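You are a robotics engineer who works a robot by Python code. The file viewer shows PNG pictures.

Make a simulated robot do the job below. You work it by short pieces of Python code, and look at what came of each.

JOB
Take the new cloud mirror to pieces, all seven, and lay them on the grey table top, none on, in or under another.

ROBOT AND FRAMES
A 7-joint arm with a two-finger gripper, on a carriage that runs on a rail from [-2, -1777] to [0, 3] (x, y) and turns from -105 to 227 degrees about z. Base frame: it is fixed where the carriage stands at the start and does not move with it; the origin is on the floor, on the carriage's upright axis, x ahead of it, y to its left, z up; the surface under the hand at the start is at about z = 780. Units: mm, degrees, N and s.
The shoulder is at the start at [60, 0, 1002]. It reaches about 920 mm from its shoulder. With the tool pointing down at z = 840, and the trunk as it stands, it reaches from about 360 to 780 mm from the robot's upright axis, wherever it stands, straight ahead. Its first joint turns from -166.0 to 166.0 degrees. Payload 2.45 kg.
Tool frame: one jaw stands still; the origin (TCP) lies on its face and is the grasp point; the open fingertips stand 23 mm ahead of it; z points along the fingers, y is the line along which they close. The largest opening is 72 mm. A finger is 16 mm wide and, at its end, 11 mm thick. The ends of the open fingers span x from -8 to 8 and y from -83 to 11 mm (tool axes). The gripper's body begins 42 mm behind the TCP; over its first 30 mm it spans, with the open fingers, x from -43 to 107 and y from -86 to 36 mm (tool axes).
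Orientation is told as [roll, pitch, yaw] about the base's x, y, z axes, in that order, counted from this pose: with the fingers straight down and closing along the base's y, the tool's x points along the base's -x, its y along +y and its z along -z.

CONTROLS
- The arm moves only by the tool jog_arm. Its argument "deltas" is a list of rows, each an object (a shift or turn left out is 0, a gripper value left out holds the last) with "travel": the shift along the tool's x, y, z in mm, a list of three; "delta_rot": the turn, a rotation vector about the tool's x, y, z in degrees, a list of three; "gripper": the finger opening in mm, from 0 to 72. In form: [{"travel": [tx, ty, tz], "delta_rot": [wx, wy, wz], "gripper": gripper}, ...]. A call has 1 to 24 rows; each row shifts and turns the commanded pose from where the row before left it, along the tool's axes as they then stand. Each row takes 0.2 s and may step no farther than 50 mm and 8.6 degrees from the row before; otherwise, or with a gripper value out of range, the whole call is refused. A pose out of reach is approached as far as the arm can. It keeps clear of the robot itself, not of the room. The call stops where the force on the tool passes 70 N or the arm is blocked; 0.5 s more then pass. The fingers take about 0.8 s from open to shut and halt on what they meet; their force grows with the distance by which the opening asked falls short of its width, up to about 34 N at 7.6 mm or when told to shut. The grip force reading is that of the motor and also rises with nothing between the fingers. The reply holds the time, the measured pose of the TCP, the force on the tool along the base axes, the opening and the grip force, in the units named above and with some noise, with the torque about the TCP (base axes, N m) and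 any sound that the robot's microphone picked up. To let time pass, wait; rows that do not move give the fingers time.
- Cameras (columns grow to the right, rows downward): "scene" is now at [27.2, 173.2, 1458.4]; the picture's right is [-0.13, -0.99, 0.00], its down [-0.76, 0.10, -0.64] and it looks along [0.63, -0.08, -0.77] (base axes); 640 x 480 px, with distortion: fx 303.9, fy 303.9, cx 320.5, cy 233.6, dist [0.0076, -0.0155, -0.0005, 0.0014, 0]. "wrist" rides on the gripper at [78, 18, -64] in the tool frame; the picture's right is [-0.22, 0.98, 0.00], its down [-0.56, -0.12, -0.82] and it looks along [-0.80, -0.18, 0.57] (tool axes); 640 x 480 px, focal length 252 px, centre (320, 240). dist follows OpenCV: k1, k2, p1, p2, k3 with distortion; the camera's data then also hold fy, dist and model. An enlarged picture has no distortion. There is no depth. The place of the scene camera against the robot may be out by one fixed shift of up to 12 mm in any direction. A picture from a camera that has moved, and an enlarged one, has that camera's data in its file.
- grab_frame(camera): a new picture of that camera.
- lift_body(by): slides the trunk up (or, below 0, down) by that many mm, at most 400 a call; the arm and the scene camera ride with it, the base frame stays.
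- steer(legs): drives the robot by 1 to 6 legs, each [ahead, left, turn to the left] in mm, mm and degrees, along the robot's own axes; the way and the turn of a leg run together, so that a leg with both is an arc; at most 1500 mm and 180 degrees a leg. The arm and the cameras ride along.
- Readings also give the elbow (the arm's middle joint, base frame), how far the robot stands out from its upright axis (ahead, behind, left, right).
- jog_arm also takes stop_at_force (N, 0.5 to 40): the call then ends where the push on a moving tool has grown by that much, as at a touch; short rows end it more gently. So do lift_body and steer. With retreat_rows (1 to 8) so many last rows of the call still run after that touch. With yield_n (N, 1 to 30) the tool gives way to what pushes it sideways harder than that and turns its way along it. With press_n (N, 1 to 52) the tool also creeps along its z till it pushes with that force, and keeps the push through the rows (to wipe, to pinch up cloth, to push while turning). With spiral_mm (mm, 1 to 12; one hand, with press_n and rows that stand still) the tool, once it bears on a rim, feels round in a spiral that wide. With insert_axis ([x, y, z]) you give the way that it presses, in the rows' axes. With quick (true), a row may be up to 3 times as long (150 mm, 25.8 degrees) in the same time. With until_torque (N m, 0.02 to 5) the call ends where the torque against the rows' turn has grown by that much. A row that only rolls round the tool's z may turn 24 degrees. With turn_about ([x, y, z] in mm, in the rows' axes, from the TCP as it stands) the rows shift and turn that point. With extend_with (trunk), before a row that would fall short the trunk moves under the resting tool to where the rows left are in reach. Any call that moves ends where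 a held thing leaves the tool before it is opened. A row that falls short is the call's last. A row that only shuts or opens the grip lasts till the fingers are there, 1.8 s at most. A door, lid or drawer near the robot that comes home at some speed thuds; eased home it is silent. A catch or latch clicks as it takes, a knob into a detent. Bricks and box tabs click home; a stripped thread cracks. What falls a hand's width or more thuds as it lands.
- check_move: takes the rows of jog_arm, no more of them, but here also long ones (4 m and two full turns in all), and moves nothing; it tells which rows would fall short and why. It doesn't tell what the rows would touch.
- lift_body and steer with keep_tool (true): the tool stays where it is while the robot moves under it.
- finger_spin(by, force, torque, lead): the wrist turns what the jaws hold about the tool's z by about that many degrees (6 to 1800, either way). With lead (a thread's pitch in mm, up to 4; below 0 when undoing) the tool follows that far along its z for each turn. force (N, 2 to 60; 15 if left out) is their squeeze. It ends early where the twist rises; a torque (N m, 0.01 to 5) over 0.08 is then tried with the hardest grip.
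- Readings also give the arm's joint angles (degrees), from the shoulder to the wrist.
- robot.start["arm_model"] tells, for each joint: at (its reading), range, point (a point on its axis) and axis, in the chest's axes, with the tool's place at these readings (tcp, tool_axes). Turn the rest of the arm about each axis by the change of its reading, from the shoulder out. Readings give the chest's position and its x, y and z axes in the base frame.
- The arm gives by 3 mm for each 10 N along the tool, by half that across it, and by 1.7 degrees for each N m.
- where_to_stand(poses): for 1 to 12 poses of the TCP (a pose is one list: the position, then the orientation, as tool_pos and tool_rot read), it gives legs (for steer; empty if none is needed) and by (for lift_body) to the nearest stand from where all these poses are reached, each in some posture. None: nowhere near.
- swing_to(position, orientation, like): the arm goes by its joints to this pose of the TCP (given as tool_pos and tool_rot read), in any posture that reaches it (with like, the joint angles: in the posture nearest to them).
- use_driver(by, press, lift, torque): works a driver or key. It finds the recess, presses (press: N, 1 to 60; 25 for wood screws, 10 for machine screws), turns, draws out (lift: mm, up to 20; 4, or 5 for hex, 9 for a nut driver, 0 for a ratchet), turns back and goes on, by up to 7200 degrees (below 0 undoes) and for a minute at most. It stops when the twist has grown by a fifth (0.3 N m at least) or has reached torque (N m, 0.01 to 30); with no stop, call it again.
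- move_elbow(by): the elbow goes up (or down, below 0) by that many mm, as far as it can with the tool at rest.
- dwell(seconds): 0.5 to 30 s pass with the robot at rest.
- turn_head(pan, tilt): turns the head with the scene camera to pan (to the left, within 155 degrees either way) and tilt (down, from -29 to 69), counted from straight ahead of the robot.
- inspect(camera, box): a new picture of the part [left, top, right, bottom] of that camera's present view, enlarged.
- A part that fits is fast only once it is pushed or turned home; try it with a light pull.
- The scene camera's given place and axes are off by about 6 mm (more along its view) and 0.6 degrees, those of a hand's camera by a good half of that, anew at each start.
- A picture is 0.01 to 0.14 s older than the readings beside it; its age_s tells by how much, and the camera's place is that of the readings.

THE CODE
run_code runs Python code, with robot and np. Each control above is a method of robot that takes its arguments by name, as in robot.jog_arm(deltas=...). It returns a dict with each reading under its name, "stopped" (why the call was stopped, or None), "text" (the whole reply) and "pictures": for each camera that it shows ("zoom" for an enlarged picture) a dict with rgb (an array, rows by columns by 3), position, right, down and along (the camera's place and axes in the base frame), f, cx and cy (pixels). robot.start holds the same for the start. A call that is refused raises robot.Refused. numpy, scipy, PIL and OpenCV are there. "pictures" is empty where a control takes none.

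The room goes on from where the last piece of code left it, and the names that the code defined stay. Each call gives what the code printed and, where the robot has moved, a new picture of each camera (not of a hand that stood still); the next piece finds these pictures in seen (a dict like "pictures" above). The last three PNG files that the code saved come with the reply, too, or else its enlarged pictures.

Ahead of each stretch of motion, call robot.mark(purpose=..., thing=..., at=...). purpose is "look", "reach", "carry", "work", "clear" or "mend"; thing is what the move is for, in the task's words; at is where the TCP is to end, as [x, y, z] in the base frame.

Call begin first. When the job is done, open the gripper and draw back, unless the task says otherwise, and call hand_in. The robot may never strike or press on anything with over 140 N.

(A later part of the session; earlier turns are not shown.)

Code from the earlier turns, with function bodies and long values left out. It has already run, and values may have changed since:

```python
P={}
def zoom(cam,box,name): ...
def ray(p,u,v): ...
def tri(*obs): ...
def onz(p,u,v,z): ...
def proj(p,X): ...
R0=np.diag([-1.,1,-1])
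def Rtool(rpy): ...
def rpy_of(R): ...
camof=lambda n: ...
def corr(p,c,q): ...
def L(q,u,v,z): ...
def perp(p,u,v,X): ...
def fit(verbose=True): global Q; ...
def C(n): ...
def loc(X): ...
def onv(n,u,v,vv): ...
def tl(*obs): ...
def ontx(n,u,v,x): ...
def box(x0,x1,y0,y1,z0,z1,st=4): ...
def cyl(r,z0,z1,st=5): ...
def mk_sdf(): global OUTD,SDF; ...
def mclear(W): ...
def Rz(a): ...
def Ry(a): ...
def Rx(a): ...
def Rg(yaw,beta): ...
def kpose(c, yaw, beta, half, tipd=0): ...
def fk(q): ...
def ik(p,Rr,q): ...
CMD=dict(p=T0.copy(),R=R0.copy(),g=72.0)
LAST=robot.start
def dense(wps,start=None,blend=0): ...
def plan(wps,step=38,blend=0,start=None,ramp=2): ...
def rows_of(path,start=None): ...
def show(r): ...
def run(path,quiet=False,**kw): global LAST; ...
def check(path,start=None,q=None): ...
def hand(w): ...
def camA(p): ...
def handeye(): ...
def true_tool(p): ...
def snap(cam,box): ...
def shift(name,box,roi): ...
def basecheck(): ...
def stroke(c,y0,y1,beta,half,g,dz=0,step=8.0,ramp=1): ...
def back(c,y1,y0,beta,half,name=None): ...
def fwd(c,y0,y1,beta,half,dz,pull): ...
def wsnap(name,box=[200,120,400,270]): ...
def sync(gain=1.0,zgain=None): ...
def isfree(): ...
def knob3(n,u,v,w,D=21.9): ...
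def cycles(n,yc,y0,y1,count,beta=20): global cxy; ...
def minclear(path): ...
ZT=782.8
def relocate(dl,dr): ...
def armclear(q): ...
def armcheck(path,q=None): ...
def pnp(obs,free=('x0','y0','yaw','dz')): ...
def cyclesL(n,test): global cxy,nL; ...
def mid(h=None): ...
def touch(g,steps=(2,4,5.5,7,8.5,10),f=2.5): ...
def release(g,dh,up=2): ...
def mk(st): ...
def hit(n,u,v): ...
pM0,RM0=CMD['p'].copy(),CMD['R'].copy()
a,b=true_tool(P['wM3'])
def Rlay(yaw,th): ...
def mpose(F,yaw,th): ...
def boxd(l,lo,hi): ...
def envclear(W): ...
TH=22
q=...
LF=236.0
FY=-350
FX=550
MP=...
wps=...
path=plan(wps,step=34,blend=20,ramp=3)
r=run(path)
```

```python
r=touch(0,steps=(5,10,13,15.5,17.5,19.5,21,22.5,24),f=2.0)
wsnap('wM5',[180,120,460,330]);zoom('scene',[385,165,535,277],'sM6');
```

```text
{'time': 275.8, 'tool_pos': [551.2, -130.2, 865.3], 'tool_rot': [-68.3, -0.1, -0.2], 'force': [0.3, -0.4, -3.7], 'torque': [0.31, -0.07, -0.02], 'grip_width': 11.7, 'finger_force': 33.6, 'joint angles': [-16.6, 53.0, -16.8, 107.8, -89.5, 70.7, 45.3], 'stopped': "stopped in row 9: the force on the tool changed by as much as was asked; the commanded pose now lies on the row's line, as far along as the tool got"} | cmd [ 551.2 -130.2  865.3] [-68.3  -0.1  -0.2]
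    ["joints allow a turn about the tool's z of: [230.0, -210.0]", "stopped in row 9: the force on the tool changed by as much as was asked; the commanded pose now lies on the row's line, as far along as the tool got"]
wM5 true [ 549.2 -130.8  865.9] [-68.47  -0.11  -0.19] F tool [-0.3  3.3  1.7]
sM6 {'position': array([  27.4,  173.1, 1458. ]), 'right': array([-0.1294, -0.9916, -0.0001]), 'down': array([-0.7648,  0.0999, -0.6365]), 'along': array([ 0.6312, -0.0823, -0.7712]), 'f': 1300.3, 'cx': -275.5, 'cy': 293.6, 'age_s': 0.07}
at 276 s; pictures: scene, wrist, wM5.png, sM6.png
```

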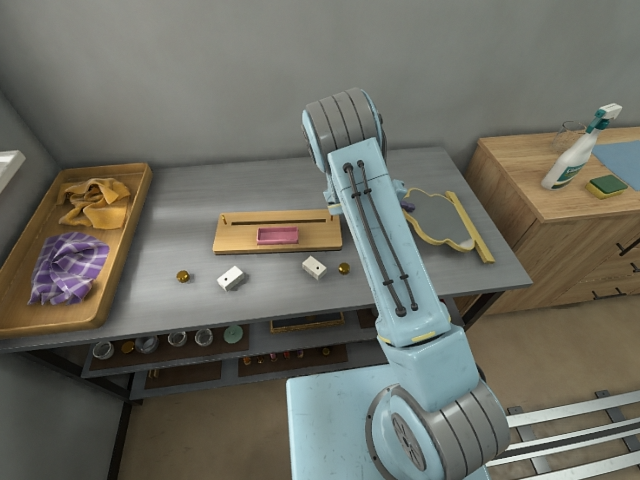

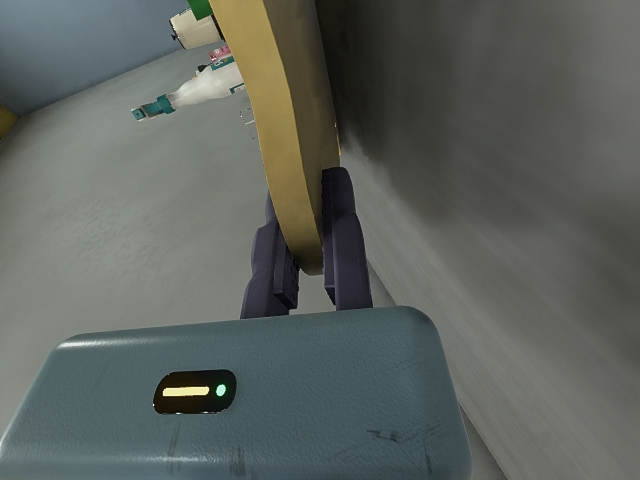

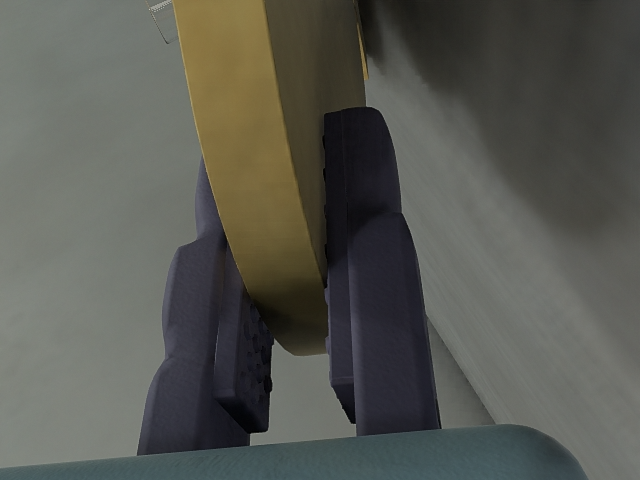

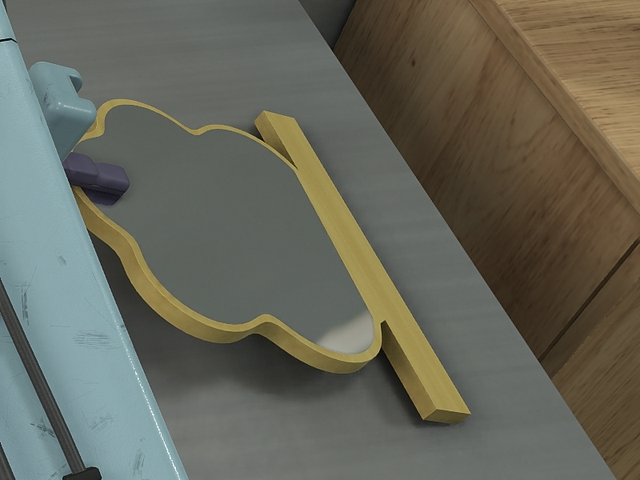

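```python
Ecur=CMD['p']+CMD['R']@[0,0,-17];Fp=CMD['p']+CMD['R']@[0,0,LF];HM=LF+17;print(Ecur,Fp)
def epose(Ez,phi,s):
    th=np.arcsin(max(0,Ez-Fp[2])/HM);E=np.array([Ecur[0],Fp[1]+HM*np.cos(th),Ez]);Rr=Rlay(-0.2,phi)
    return E-Rr@np.array([0,0,23-s]),Rr
Ez1=823.0
path=[(CMD['p'],CMD['R'],30)]
for t in (1-np.cos(np.linspace(0,np.pi,11)[1:]))/2:
    path.append((*epose(Ecur[2]+t*(Ez1-Ecur[2]),21.7+t*(40-21.7),40),72))
q=LAST['joint angles']
for p,Rr,g in path:
    q,e=ik(p,Rr,q);Hh=p+hand(g)@Rr.T;print(p.round(),envclear(Hh),envclear(fk(q)[2][5][None])-58,round(Hh[:,2].min()-ZT),q.round())
print(robot.check_move(deltas=rows_of(path))['text'])
robot.mark(purpose='carry',thing='cloud mirror pane',at=path[-1][0].round(1).tolist())
r=run(path)
wsnap('wM6',[130,60,490,330]);zoom('scene',[385,165,535,277],'sM7');
```

```text
[ 551.24416519 -114.40480422  871.5856853 ] [ 550.58688324 -349.4744826   778.03989819]
[ 551. -130.  865.] 48 42 63 [-17.  53. -17. 108. -89.  71.  45.]
[ 551. -130.  864.] 48 42 62 [-16.  53. -16. 107. -89.  70.  45.]
[ 551. -128.  860.] 47 42 58 [-16.  53. -16. 107. -89.  70.  45.]
[ 551. -126.  854.] 47 42 52 [-15.  53. -15. 108. -88.  68.  45.]
[ 551. -123.  847.] 46 42 43 [-14.  53. -13. 108. -87.  67.  46.]
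[ 551. -121.  839.] 45 42 35 [-13.  53. -12. 108. -86.  65.  46.]
[ 551. -118.  830.] 44 42 26 [-11.  52. -10. 108. -85.  63.  46.]
[ 551. -116.  823.] 44 41 18 [-10.  52.  -9. 108. -84.  61.  47.]
[ 551. -115.  817.] 43 41 11 [ -9.  52.  -8. 108. -83.  59.  47.]
[ 551. -114.  813.] 43 41 7 [ -8.  52.  -7. 108. -83.  58.  47.]
[ 551. -114.  812.] 43 41 6 [ -8.  52.  -7. 108. -82.  58.  47.]
every row is in reach
{'time': 278.6, 'tool_pos': [549.8, -113.7, 814.5], 'tool_rot': [-49.6, 0.0, -0.2], 'force': [0.7, 0.5, -1.8], 'torque': [0.0, -0.02, -0.01], 'grip_width': 72.0, 'finger_force': 0.1, 'joint angles': [-8.2, 52.0, -7.3, 108.1, -82.0, 57.0, 47.1], 'stopped': None} | cmd [ 551.2 -113.5  812.1] [-50.    0.   -0.2]
    ["joints allow a turn about the tool's z of: [250.0, -220.0]"]
wM6 true [ 550.  -113.4  813.9] [-49.67   0.    -0.19] F tool [-0.7  1.7  0.8]
sM7 {'position': array([  27.3,  173.1, 1458.1]), 'right': array([-0.1294, -0.9916,  0.    ]), 'down': array([-0.7647,  0.0998, -0.6366]), 'along': array([ 0.6313, -0.0823, -0.7712]), 'f': 1300.3, 'cx': -275.5, 'cy': 293.6, 'age_s': 0.07}
at 279 s; pictures: scene, wrist, wM6.png, sM7.png
```

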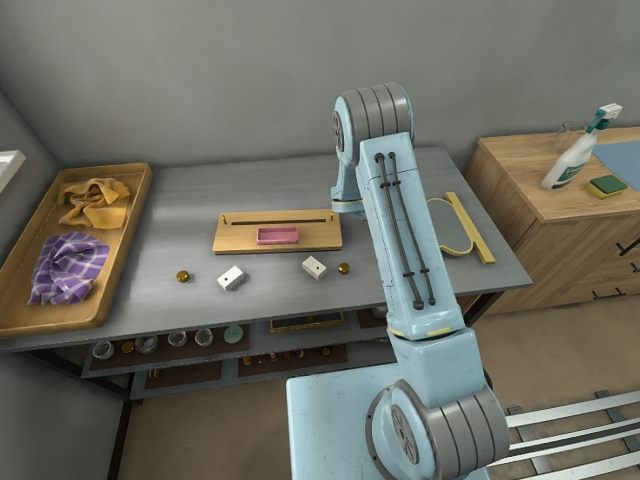

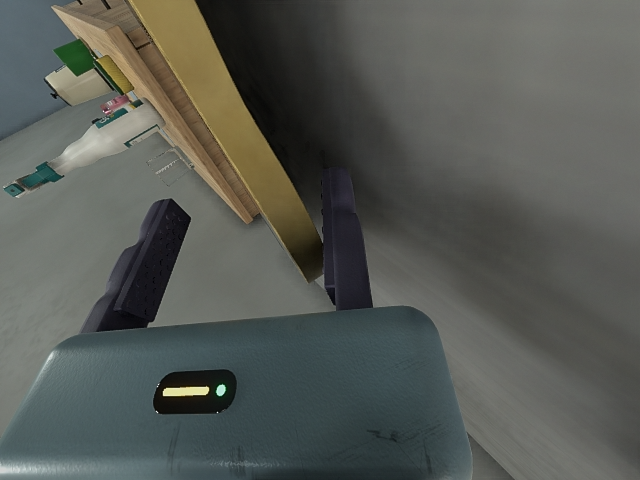

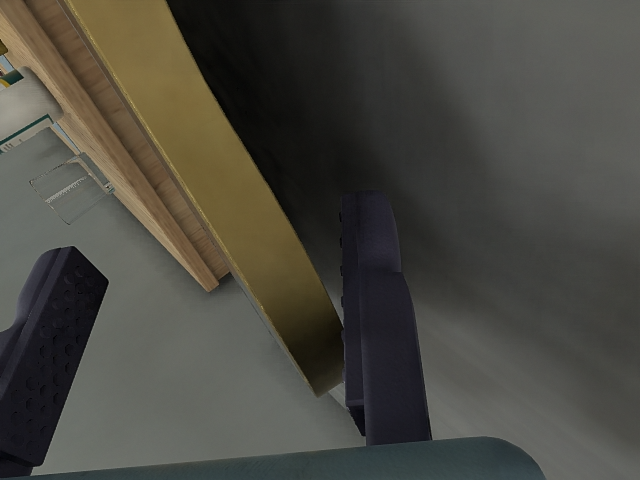

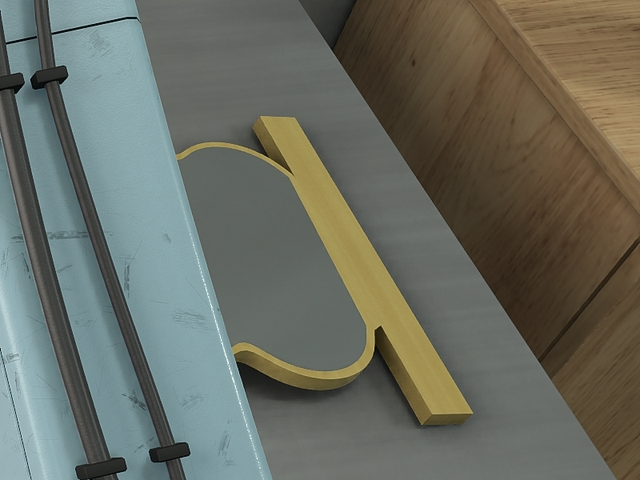

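```python
sync(1.0);Ecur[0]=CMD['p'][0]
def e2(low,phi,s):
    ph=np.radians(phi);Ez=low+11*np.cos(ph)+s*np.sin(ph);return (*epose(Ez,phi,s),72)
path=[e2(*a) for a in [(789.5,42,39.5),(787.5,45,38),(786,48,35.5),(785,51,32),(784.5,53.5,27.5),(784.5,55.5,22.5),(784.5,57,18)]]
for p,Rr,g in path: print(p.round(1),round((p+hand(g)@Rr.T)[:,2].min()-ZT,1))
r=run(path,stop_at_force=8)
wsnap('wM7',[130,60,490,330]);zoom('scene',[385,165,535,277],'sM8');
```

```text
sync [-1.3  0.1  2.2] [0.33 0.03 0.03]
[ 549.9 -113.   813.1] 6.7
[ 549.9 -111.   811.5] 4.7
[ 549.9 -108.3  810.5] 3.2
[ 549.9 -105.1  809.8] 2.2
[ 549.9 -101.6  809.5] 1.7
[549.9 -98.1 809.7] 1.7
[549.9 -95.3 809.8] 1.7
{'time': 280.4, 'tool_pos': [549.9, -95.9, 809.1], 'tool_rot': [-33.0, -0.1, -0.1], 'force': [0.4, 1.6, -2.2], 'torque': [0.06, 0.03, -0.01], 'grip_width': 72.0, 'finger_force': 0.0, 'joint angles': [0.9, 48.0, 1.8, 109.0, -72.5, 47.5, 40.8], 'stopped': None} | cmd [549.9 -95.3 809.8] [-33.   -0.   -0.2]
    ["joints allow a turn about the tool's z of: [260.0, -210.0]"]
wM7 true [549.7 -96.9 809.3] [-33.1   -0.07  -0.05] F tool [-0.4  2.5  1. ]
sM8 {'position': array([  27.3,  173.3, 1458. ]), 'right': array([-0.1294, -0.9916,  0.    ]), 'down': array([-0.7647,  0.0997, -0.6366]), 'along': array([ 0.6313, -0.0824, -0.7712]), 'f': 1300.3, 'cx': -275.5, 'cy': 293.6, 'age_s': 0.089}
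at 281 s; pictures: scene, wrist, wM7.png, sM8.png
```

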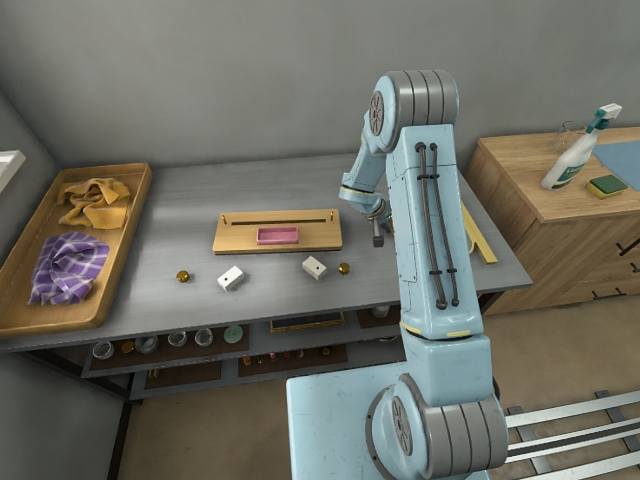

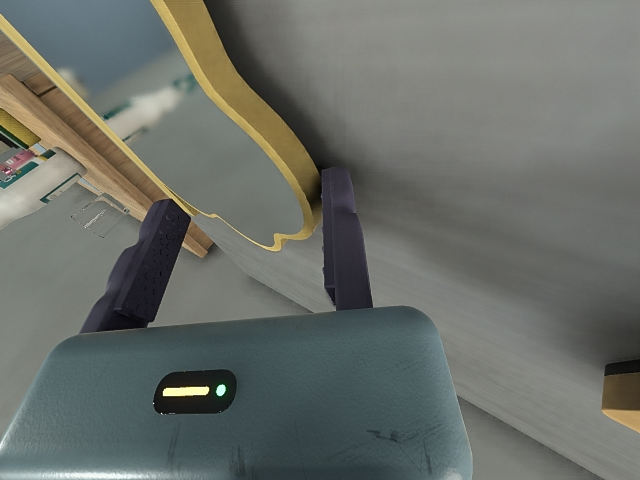

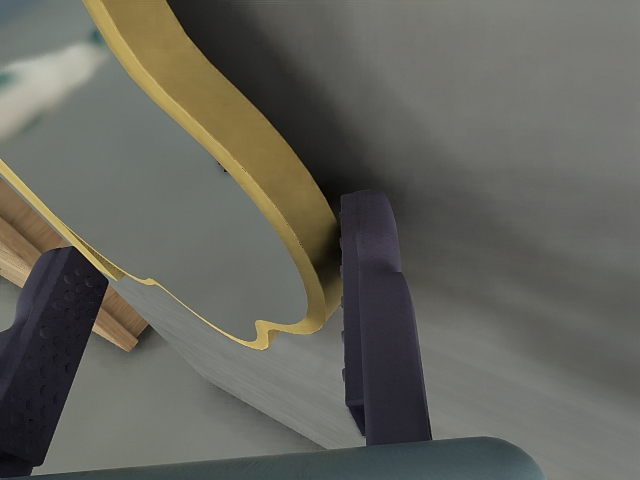

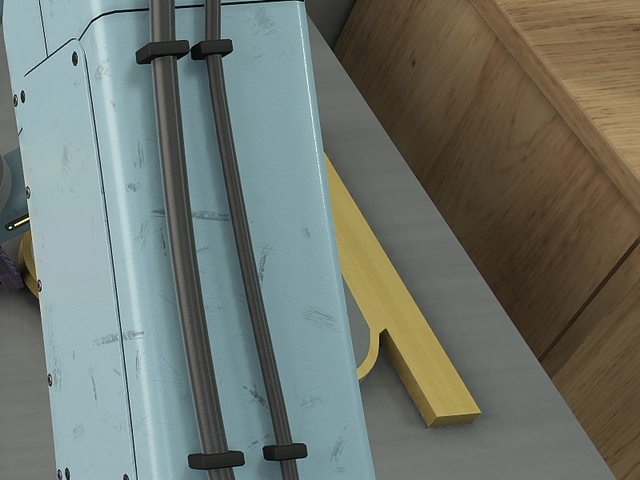

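```python
path=[e2(*a) for a in [(784,58.5,14),(783.6,60,10),(783.6,61,6),(783.6,62,2),(783.6,62,-3)]]
path+=[(path[-1][0]+[0,5,0],path[-1][1],72),(path[-1][0]+[0,11,1],path[-1][1],72)]
robot.mark(purpose='clear',thing='cloud mirror pane',at=path[-1][0].round(1).tolist())
r=run(path,stop_at_force=8)
wsnap('wM8',[130,60,490,330]);zoom('scene',[245,210,309,258],'sT2');
```

```text
{'time': 282.5, 'tool_pos': [550.7, -74.9, 810.9], 'tool_rot': [-28.2, 0.0, -0.2], 'force': [-0.9, 0.9, -0.6], 'torque': [0.0, 0.0, 0.0], 'grip_width': 72.0, 'finger_force': 0.0, 'joint angles': [2.7, 47.2, 5.5, 108.7, -68.3, 46.4, 38.2], 'stopped': None} | cmd [550.  -73.4 810.1] [-28.    0.   -0.2]
    ["joints allow a turn about the tool's z of: [270.0, -210.0]"]
wM8 true [549.6 -73.9 810.2] [-28.17   0.03  -0.16] F tool [0.9 1.1 0.1]
sT2 {'position': array([  27.2,  173.2, 1458. ]), 'right': array([-0.1294, -0.9916,  0.    ]), 'down': array([-0.7647,  0.0997, -0.6367]), 'along': array([ 0.6313, -0.0824, -0.7711]), 'f': 3037.7, 'cx': 755.3, 'cy': 236.0, 'age_s': 0.092}
at 283 s; pictures: scene, wrist, wM8.png, sT2.png
```

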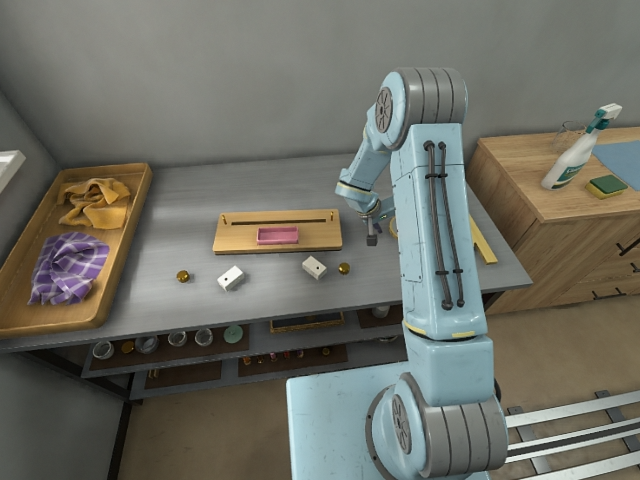

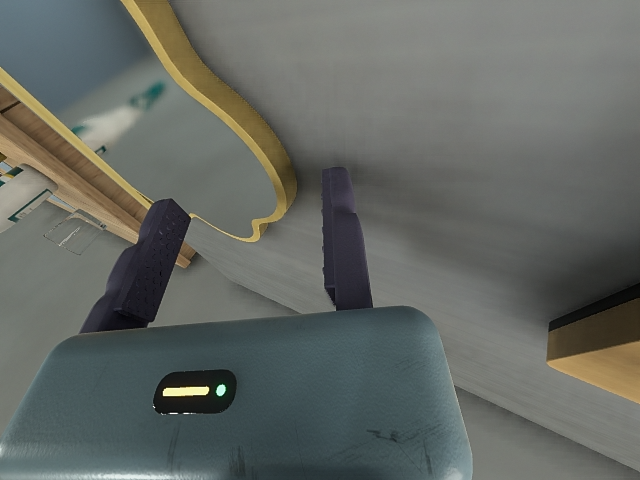

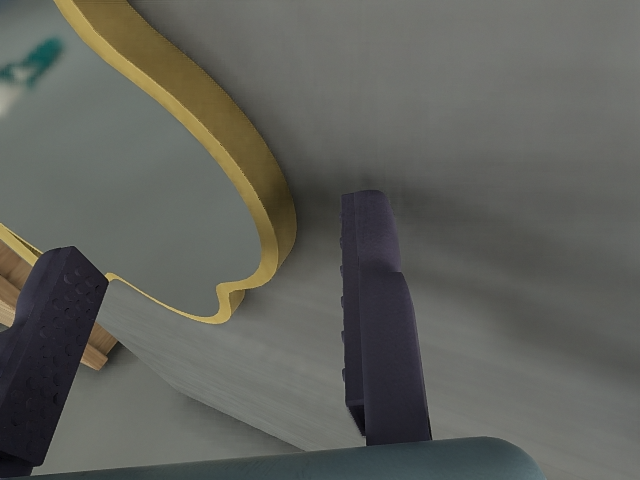

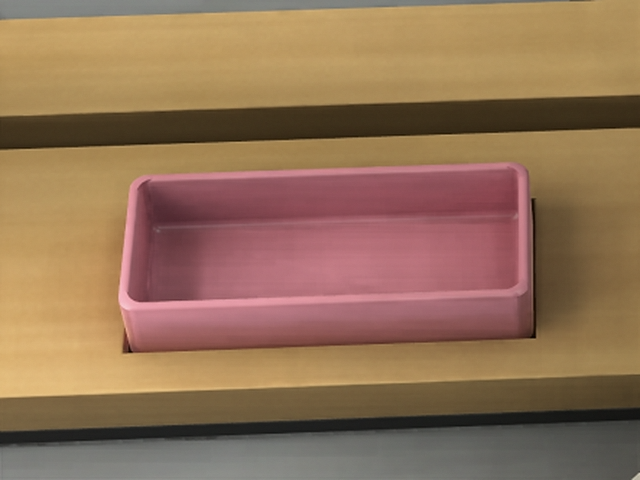

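```python
print('pocket',[loc(onz(C('sT2'),*uv,Q['zb'])) for uv in [(122,353),(536,337),(535,198)]])
print('rim',[loc(onz(C('sT2'),*uv,Q['zb']+17.5)) for uv in [(320,304),(320,168),(124,240),(529,230)]])
sync(1.0)
yR=90+Q['yaw'];cT=L(Q,-1,-56.7,Q['zb']+4.5)
path=plan([(CMD['p']+[0,12,50],None,72),(*kpose([545,50,885],40,0,33),66),(*kpose(cT+[0,-25,60],yR-8,0,30),62),(*kpose(cT+[0,0,42],yR,0,30),62)],blend=12)
print(len(path),[envclear(p+hand(g)@Rr.T) for p,Rr,g in path]);print(robot.check_move(deltas=rows_of(path))['text'])
if min(envclear(p+hand(g)@Rr.T) for p,Rr,g in path)>15:
    robot.mark(purpose='reach',thing='pink tray of the cloud mirror',at=kpose(cT,yR,0,22)[0].round(1).tolist())
    r=run(path);wsnap('wT1',[130,0,450,240])
```

```text
pocket [array([ 54.5, -83.7, 805.5]), array([-56.7, -83. , 805.5]), array([-56.3, -33.8, 805.5])]
rim [array([ -0.4, -82.9, 823. ]), array([  1.8, -35.3, 823. ]), array([ 53.5, -58.7, 823. ]), array([-55.7, -59.8, 823. ])]
   sync [-0.2 -0.7  0.2] [-0.17  0.03  0.04]
16 [58, 72, 70, 70, 61, 58, 62, 66, 50, 40, 41, 52, 49, 43, 34, 28]
every row is in reach
{'time': 286.2, 'tool_pos': [524.0, 212.6, 876.1], 'tool_rot': [0.2, -0.3, 84.8], 'force': [-0.5, -0.6, -0.1], 'torque': [0.01, -0.06, 0.0], 'grip_width': 61.9, 'finger_force': 0.1, 'joint angles': [4.7, 47.1, 43.6, 103.9, -57.6, 54.8, -38.5], 'stopped': None} | cmd [523.6 214.1 875. ] [ 0.   0.  84.7]
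    ["joints allow a turn about the tool's z of: [360.0, -140.0]"]
wT1 true [524.1 214.3 875.8] [ 0.23 -0.41 84.68] F tool [0.6 0.4 0.1]
at 286 s; pictures: scene, wrist, wT1.png
```

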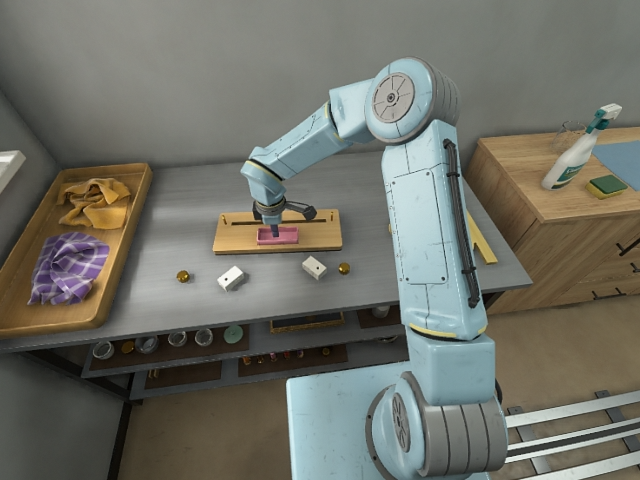

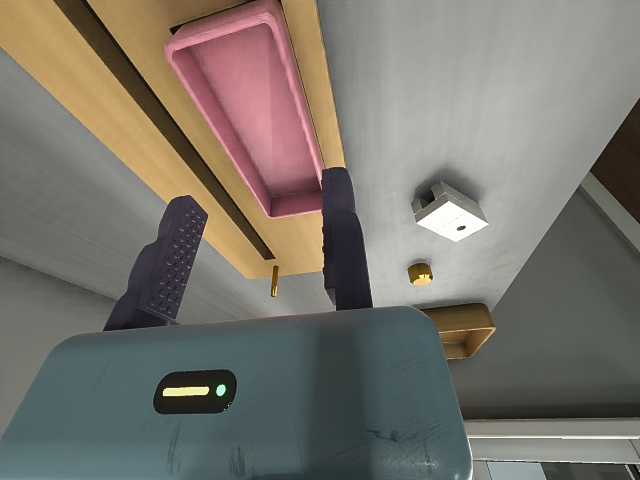

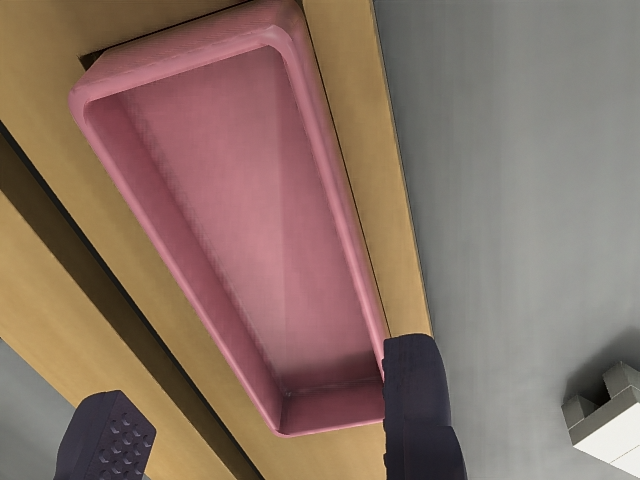

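```python
bk=[loc(onz(C('wT1'),*uv,Q['zb']+17)) for uv in [(73,120),(273,432)]];fr=[loc(onz(C('wT1'),*uv,Q['zb'])) for uv in [(304,12),(388,330)]]
pk=loc(onz(C('wT1'),78,56,Q['zb']));print(bk,fr,pk)
vf=np.mean([f[1] for f in fr])+0.5;vb=np.mean([b_[1] for b_ in bk]);print(vf,vb)
sync(1.0)
RT=Rg(yR,0);zT=Q['zb']+4.5+23;vt=vf+1.5
if 44<vb-vf<51:
    path=plan([(L(Q,-1,vt-7,zT),RT,62)],step=22)+[(L(Q,-1,vt-2,zT),RT,53),(L(Q,-1,vt,zT),RT,48),(L(Q,-1,vt,zT),RT,43)]
    r=run(path);wsnap('wT2',[130,60,450,300])
    if not r['stopped'] and r['finger_force']>8 and np.linalg.norm(r['force'])<10:
        cP=np.array([410,233,ZT+15])
        robot.mark(purpose='carry',thing='pink tray',at=kpose(cP,yR,0,22)[0].round(1).tolist())
        dx=np.r_[0.2*np.array(r['force'][:2]),0]
        r=run([(CMD['p']+dx+[0,0,d],CMD['R'],43) for d in (3,9,18,30)],stop_at_force=7)
        wsnap('wT3',[130,60,450,300]);zoom('scene',[245,205,309,253],'sT3')
```

```text
[array([-50.9, -34.7, 822.5]), array([ 48.5, -35.9, 822.5])] [array([-52.7, -82.9, 805.5]), array([ 27.8, -83. , 805.5])] [-56.7 -34.2 805.5]
-82.45 -35.3
   sync [0.6 0.2 0.8] [0.41 0.29 0.03]
{'time': 288.4, 'tool_pos': [529.9, 213.7, 832.6], 'tool_rot': [-0.5, -0.1, 84.6], 'force': [3.9, 0.1, 0.0], 'torque': [-0.04, -0.11, -0.01], 'grip_width': 47.3, 'finger_force': 18.1, 'joint angles': [2.1, 50.9, 39.6, 103.9, -60.4, 49.8, -34.0], 'stopped': None} | cmd [529.3 213.6 833. ] [ 0.   0.  84.7]
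    ["joints allow a turn about the tool's z of: [360.0, -140.0]"]
wT2 true [528.8 213.7 833.8] [-0.49 -0.   84.65] F tool [-0.5 -3.9  0. ]
{'time': 290.0, 'tool_pos': [528.3, 213.0, 862.9], 'tool_rot': [-0.2, 0.0, 84.6], 'force': [-0.4, 0.5, -0.9], 'torque': [-0.04, 0.0, 0.0], 'grip_width': 47.3, 'finger_force': 18.1, 'joint angles': [4.0, 48.3, 42.6, 103.6, -59.0, 53.8, -37.1], 'stopped': None} | cmd [530.1 213.6 863. ] [ 0.   0.  84.7]
    ["joints allow a turn about the tool's z of: [360.0, -140.0]"]
wT3 true [528.  212.9 862.6] [-0.25 -0.05 84.54] F tool [-0.5  0.4  0.9]
sT3 {'position': array([  27. ,  173.1, 1457.1]), 'right': array([-0.1294, -0.9916, -0.0001]), 'down': array([-0.7646,  0.0998, -0.6368]), 'along': array([ 0.6314, -0.0823, -0.7711]), 'f': 3035.0, 'cx': 754.9, 'cy': 285.8, 'age_s': 0.078}
at 290 s; pictures: scene, wrist, wT2.png, wT3.png, sT3.png
```

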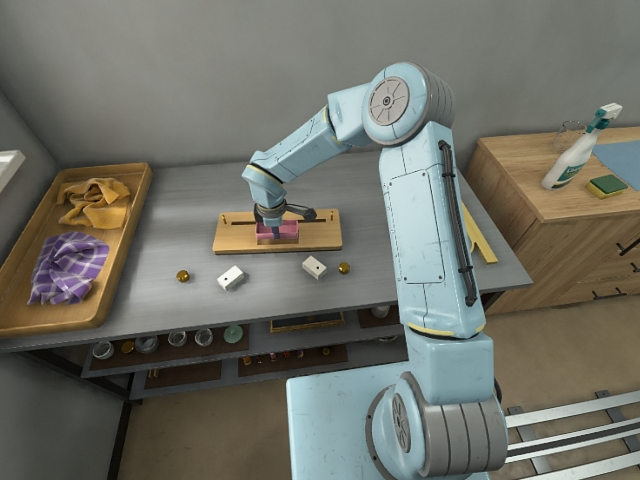

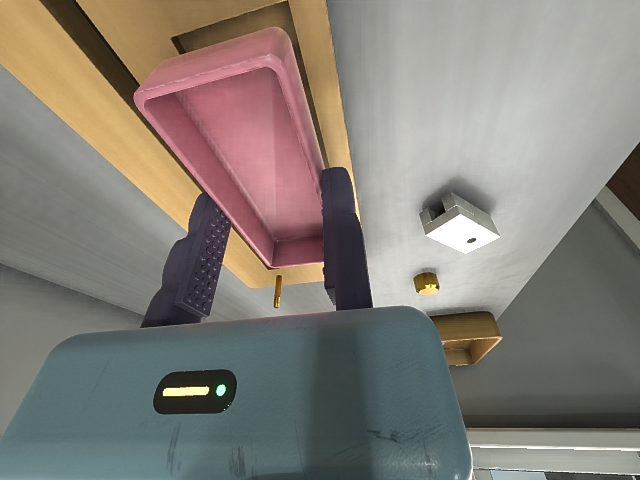

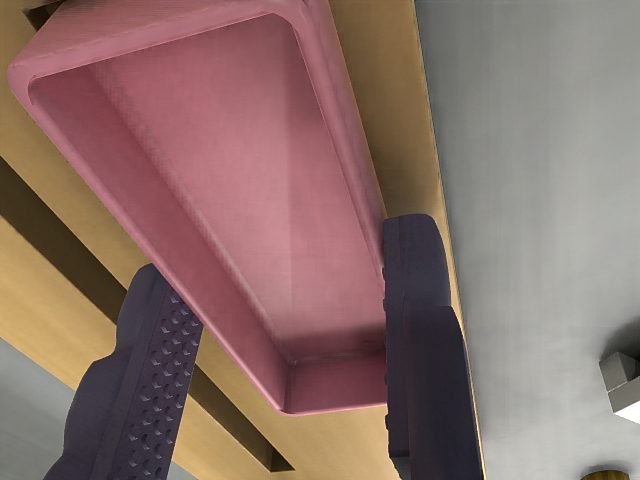

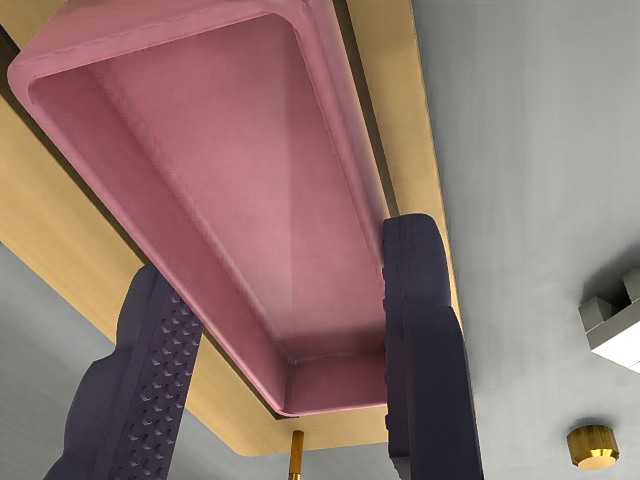

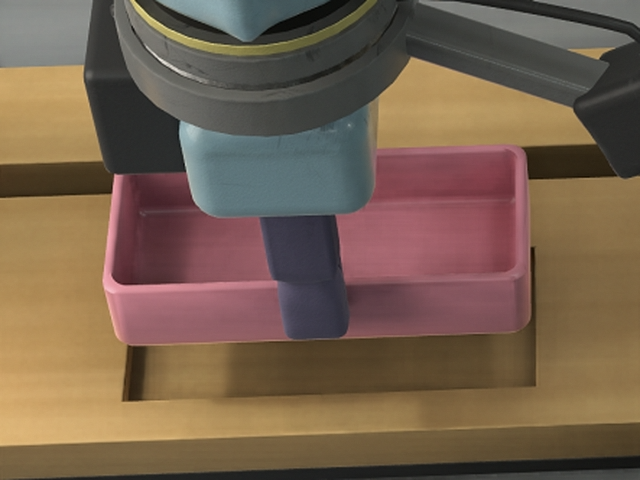

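```python
t1,t2=onv('sT3',200,286,-83),onv('sT3',200,343,-83);print(t1,t2)
P['sN']=seen['scene']
print('clampR',[onz(C('sN'),*uv,805) for uv in [(302,262),(311,256),(327,267),(318,275)]]);print('clampL',[onz(C('sN'),*uv,805) for uv in [(235,266),(244,274),(225,287),(217,279)]])
below=(CMD['p'][2]-23)-t2[2];print(below)
sync(1.0)
cP=np.array([412,234,ZT+below]);yp=88
path=plan([(*kpose([470,228,842],87,0,22),43),(*kpose(cP+[0,0,38],yp,0,22),43),(*kpose(cP+[0,0,8],yp,0,22),43)],blend=9,step=34)
print([p.round().tolist() for p,_,_ in path],robot.check_move(deltas=rows_of(path))['text'])
if 7<below<17:
    robot.mark(purpose='carry',thing='pink tray',at=kpose(cP,yp,0,22)[0].round(1).tolist())
    r=run(path);r=touch(43,steps=(3,5.5,7.5,9,10.5,12,13.5));wsnap('wT4',[130,60,450,300])
```

```text
[ 27.2 -83.  851.8] [ 30.5 -83.  828.3]
clampR [array([461.4, 154.9, 805. ]), array([477. , 129.7, 805. ]), array([437.6,  93.4, 805. ]), array([417.2, 119.2, 805. ])]
clampL [array([472.2, 325.5, 805. ]), array([445. , 302.3, 805. ]), array([414. , 347.1, 805. ]), array([439.4, 368. , 805. ])]
11.734572550476742
   sync [-2.  -0.7 -0.2] [ 0.09 -0.26 -0.11]
[[517.0, 215.0, 863.0], [496.0, 219.0, 864.0], [463.0, 226.0, 865.0], [430.0, 231.0, 862.0], [398.0, 234.0, 856.0], [390.0, 235.0, 837.0], [390.0, 235.0, 826.0]] every row is in reach
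{'time': 291.9, 'tool_pos': [389.6, 233.1, 825.1], 'tool_rot': [0.0, 0.4, 87.8], 'force': [0.0, -0.3, 0.1], 'torque': [-0.04, -0.01, 0.0], 'grip_width': 47.3, 'finger_force': 18.4, 'joint angles': [-5.9, 43.3, 38.2, 126.2, -66.5, 35.4, -7.7], 'stopped': None} | cmd [390.  234.8 825.5] [ 0.  0. 88.]
    ["joints allow a turn about the tool's z of: [360.0, -170.0]"]
{'time': 293.4, 'tool_pos': [391.8, 235.1, 817.8], 'tool_rot': [0.0, 0.4, 87.8], 'force': [-0.2, -0.3, 0.2], 'torque': [-0.01, -0.04, 0.02], 'grip_width': 47.3, 'finger_force': 18.2, 'joint angles': [-6.7, 44.0, 37.2, 125.8, -67.3, 34.7, -6.6], 'stopped': "stopped in row 5: the force on the tool changed by as much as was asked; the commanded pose now lies on the row's line, as far along as the tool got"} | cmd [391.8 235.1 817.8] [ 0.   0.4 87.8]
    ["joints allow a turn about the tool's z of: [360.0, -170.0]", "stopped in row 5: the force on the tool changed by as much as was asked; the commanded pose now lies on the row's line, as far along as the tool got"]
wT4 true [391.9 235.1 818.1] [-0.05  0.34 87.73] F tool [ 0.3  0.2 -0.2]
at 293 s; pictures: scene, wrist, wT4.png
```

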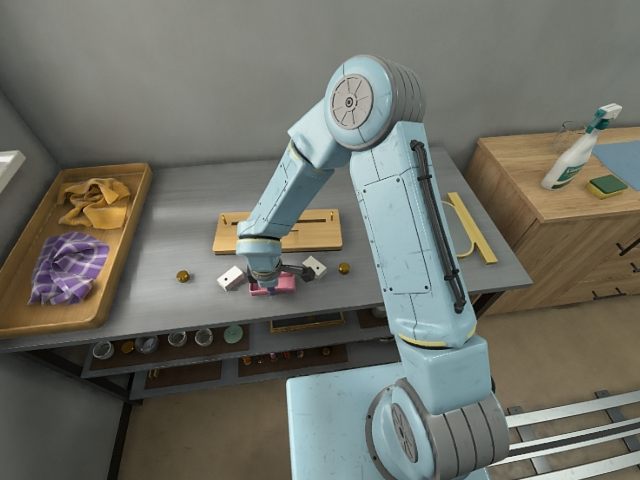

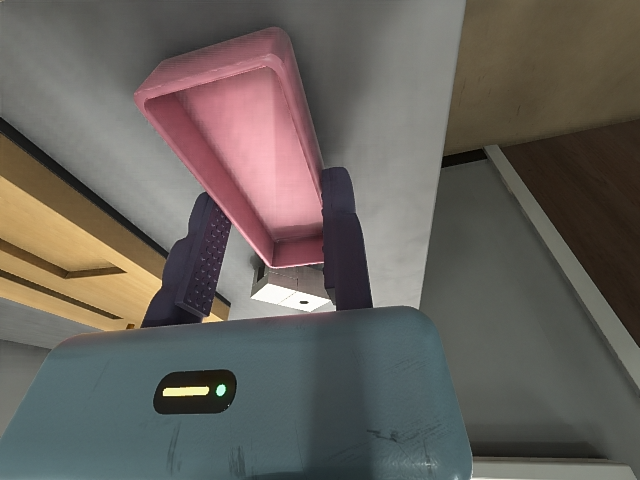

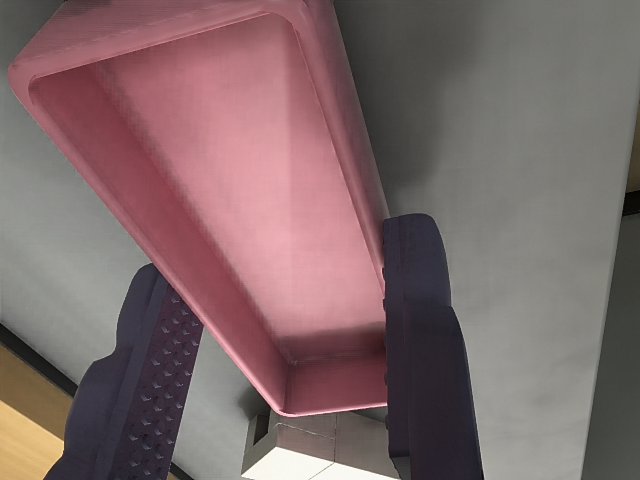

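```python
rel=release(62,7);st=dict(p=rel[-1][0],R=rel[-1][1],g=62)
path=rel+plan([(st['p']+[0,0,40],None,72),(st['p']+[10,0,200],None,72)],start=st,blend=8)
robot.mark(purpose='clear',thing='pink tray',at=path[-1][0].round(1).tolist())
r=run(path)
zoom('scene',[160,180,380,320],'sF1');zoom('scene',[370,160,540,300],'sF2');
```

```text
{'time': 295.7, 'tool_pos': [393.7, 233.6, 1019.8], 'tool_rot': [0.0, 0.3, 88.3], 'force': [-0.9, -1.0, 0.0], 'torque': [-0.01, 0.02, -0.02], 'grip_width': 72.0, 'finger_force': 0.1, 'joint angles': [13.1, 24.6, 61.6, 116.4, -44.4, 64.1, -43.1], 'stopped': None} | cmd [ 394.8  235.4 1019.8] [ 0.   0.4 87.8]
    ["joints allow a turn about the tool's z of: [240.0, -140.0]"]
sF1 {'position': array([  27.2,  173.1, 1457.7]), 'right': array([-0.1294, -0.9916,  0.    ]), 'down': array([-0.7646,  0.0998, -0.6367]), 'along': array([ 0.6313, -0.0823, -0.7711]), 'f': 883.0, 'cx': 467.3, 'cy': 192.0, 'age_s': 0.08}
sF2 {'position': array([  27.2,  173.1, 1457.7]), 'right': array([-0.1294, -0.9916,  0.    ]), 'down': array([-0.7646,  0.0998, -0.6367]), 'along': array([ 0.6313, -0.0823, -0.7711]), 'f': 1042.4, 'cx': -140.4, 'cy': 252.0, 'age_s': 0.08}
at 296 s; pictures: scene, wrist, sF1.png, sF2.png
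```

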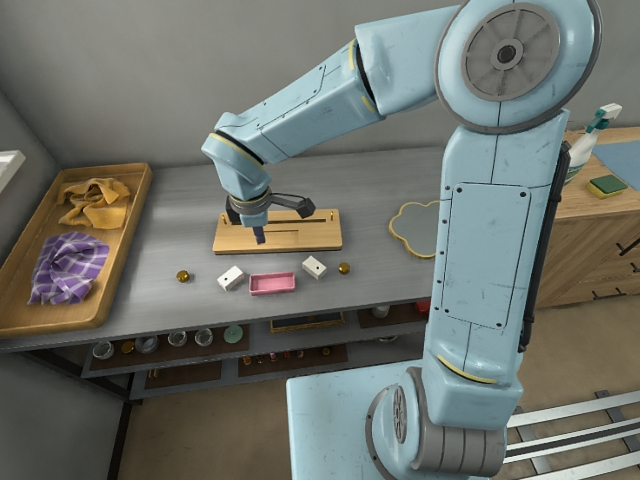

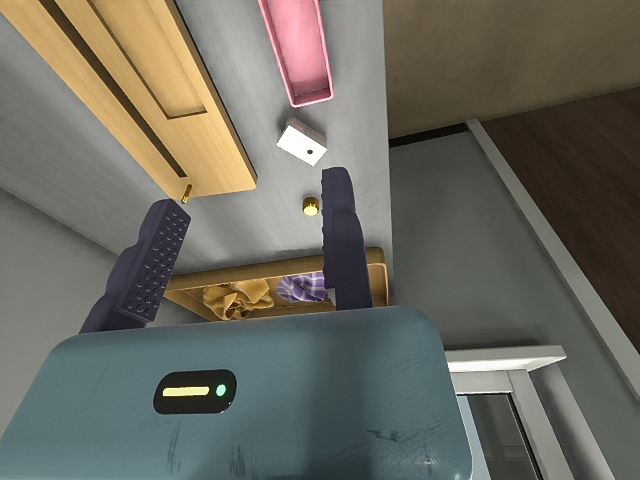

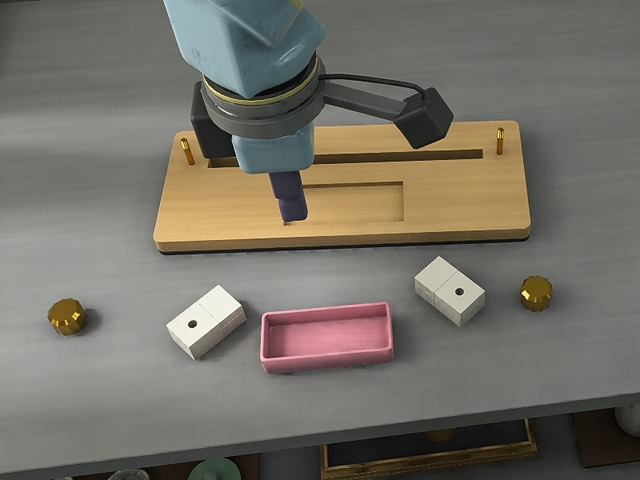

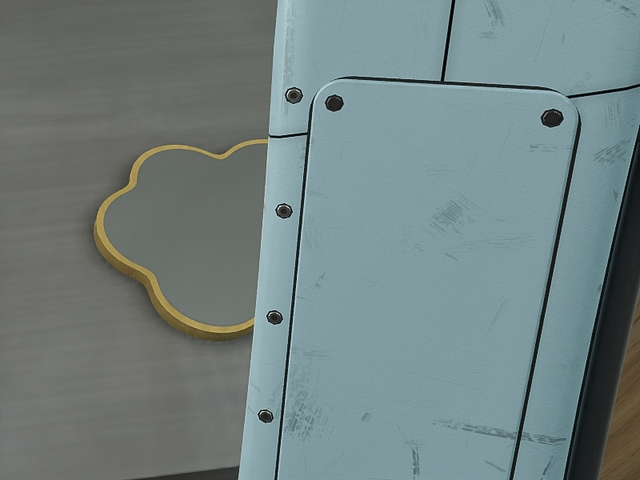

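Request:
hand_in()

```text
Handed in.
```

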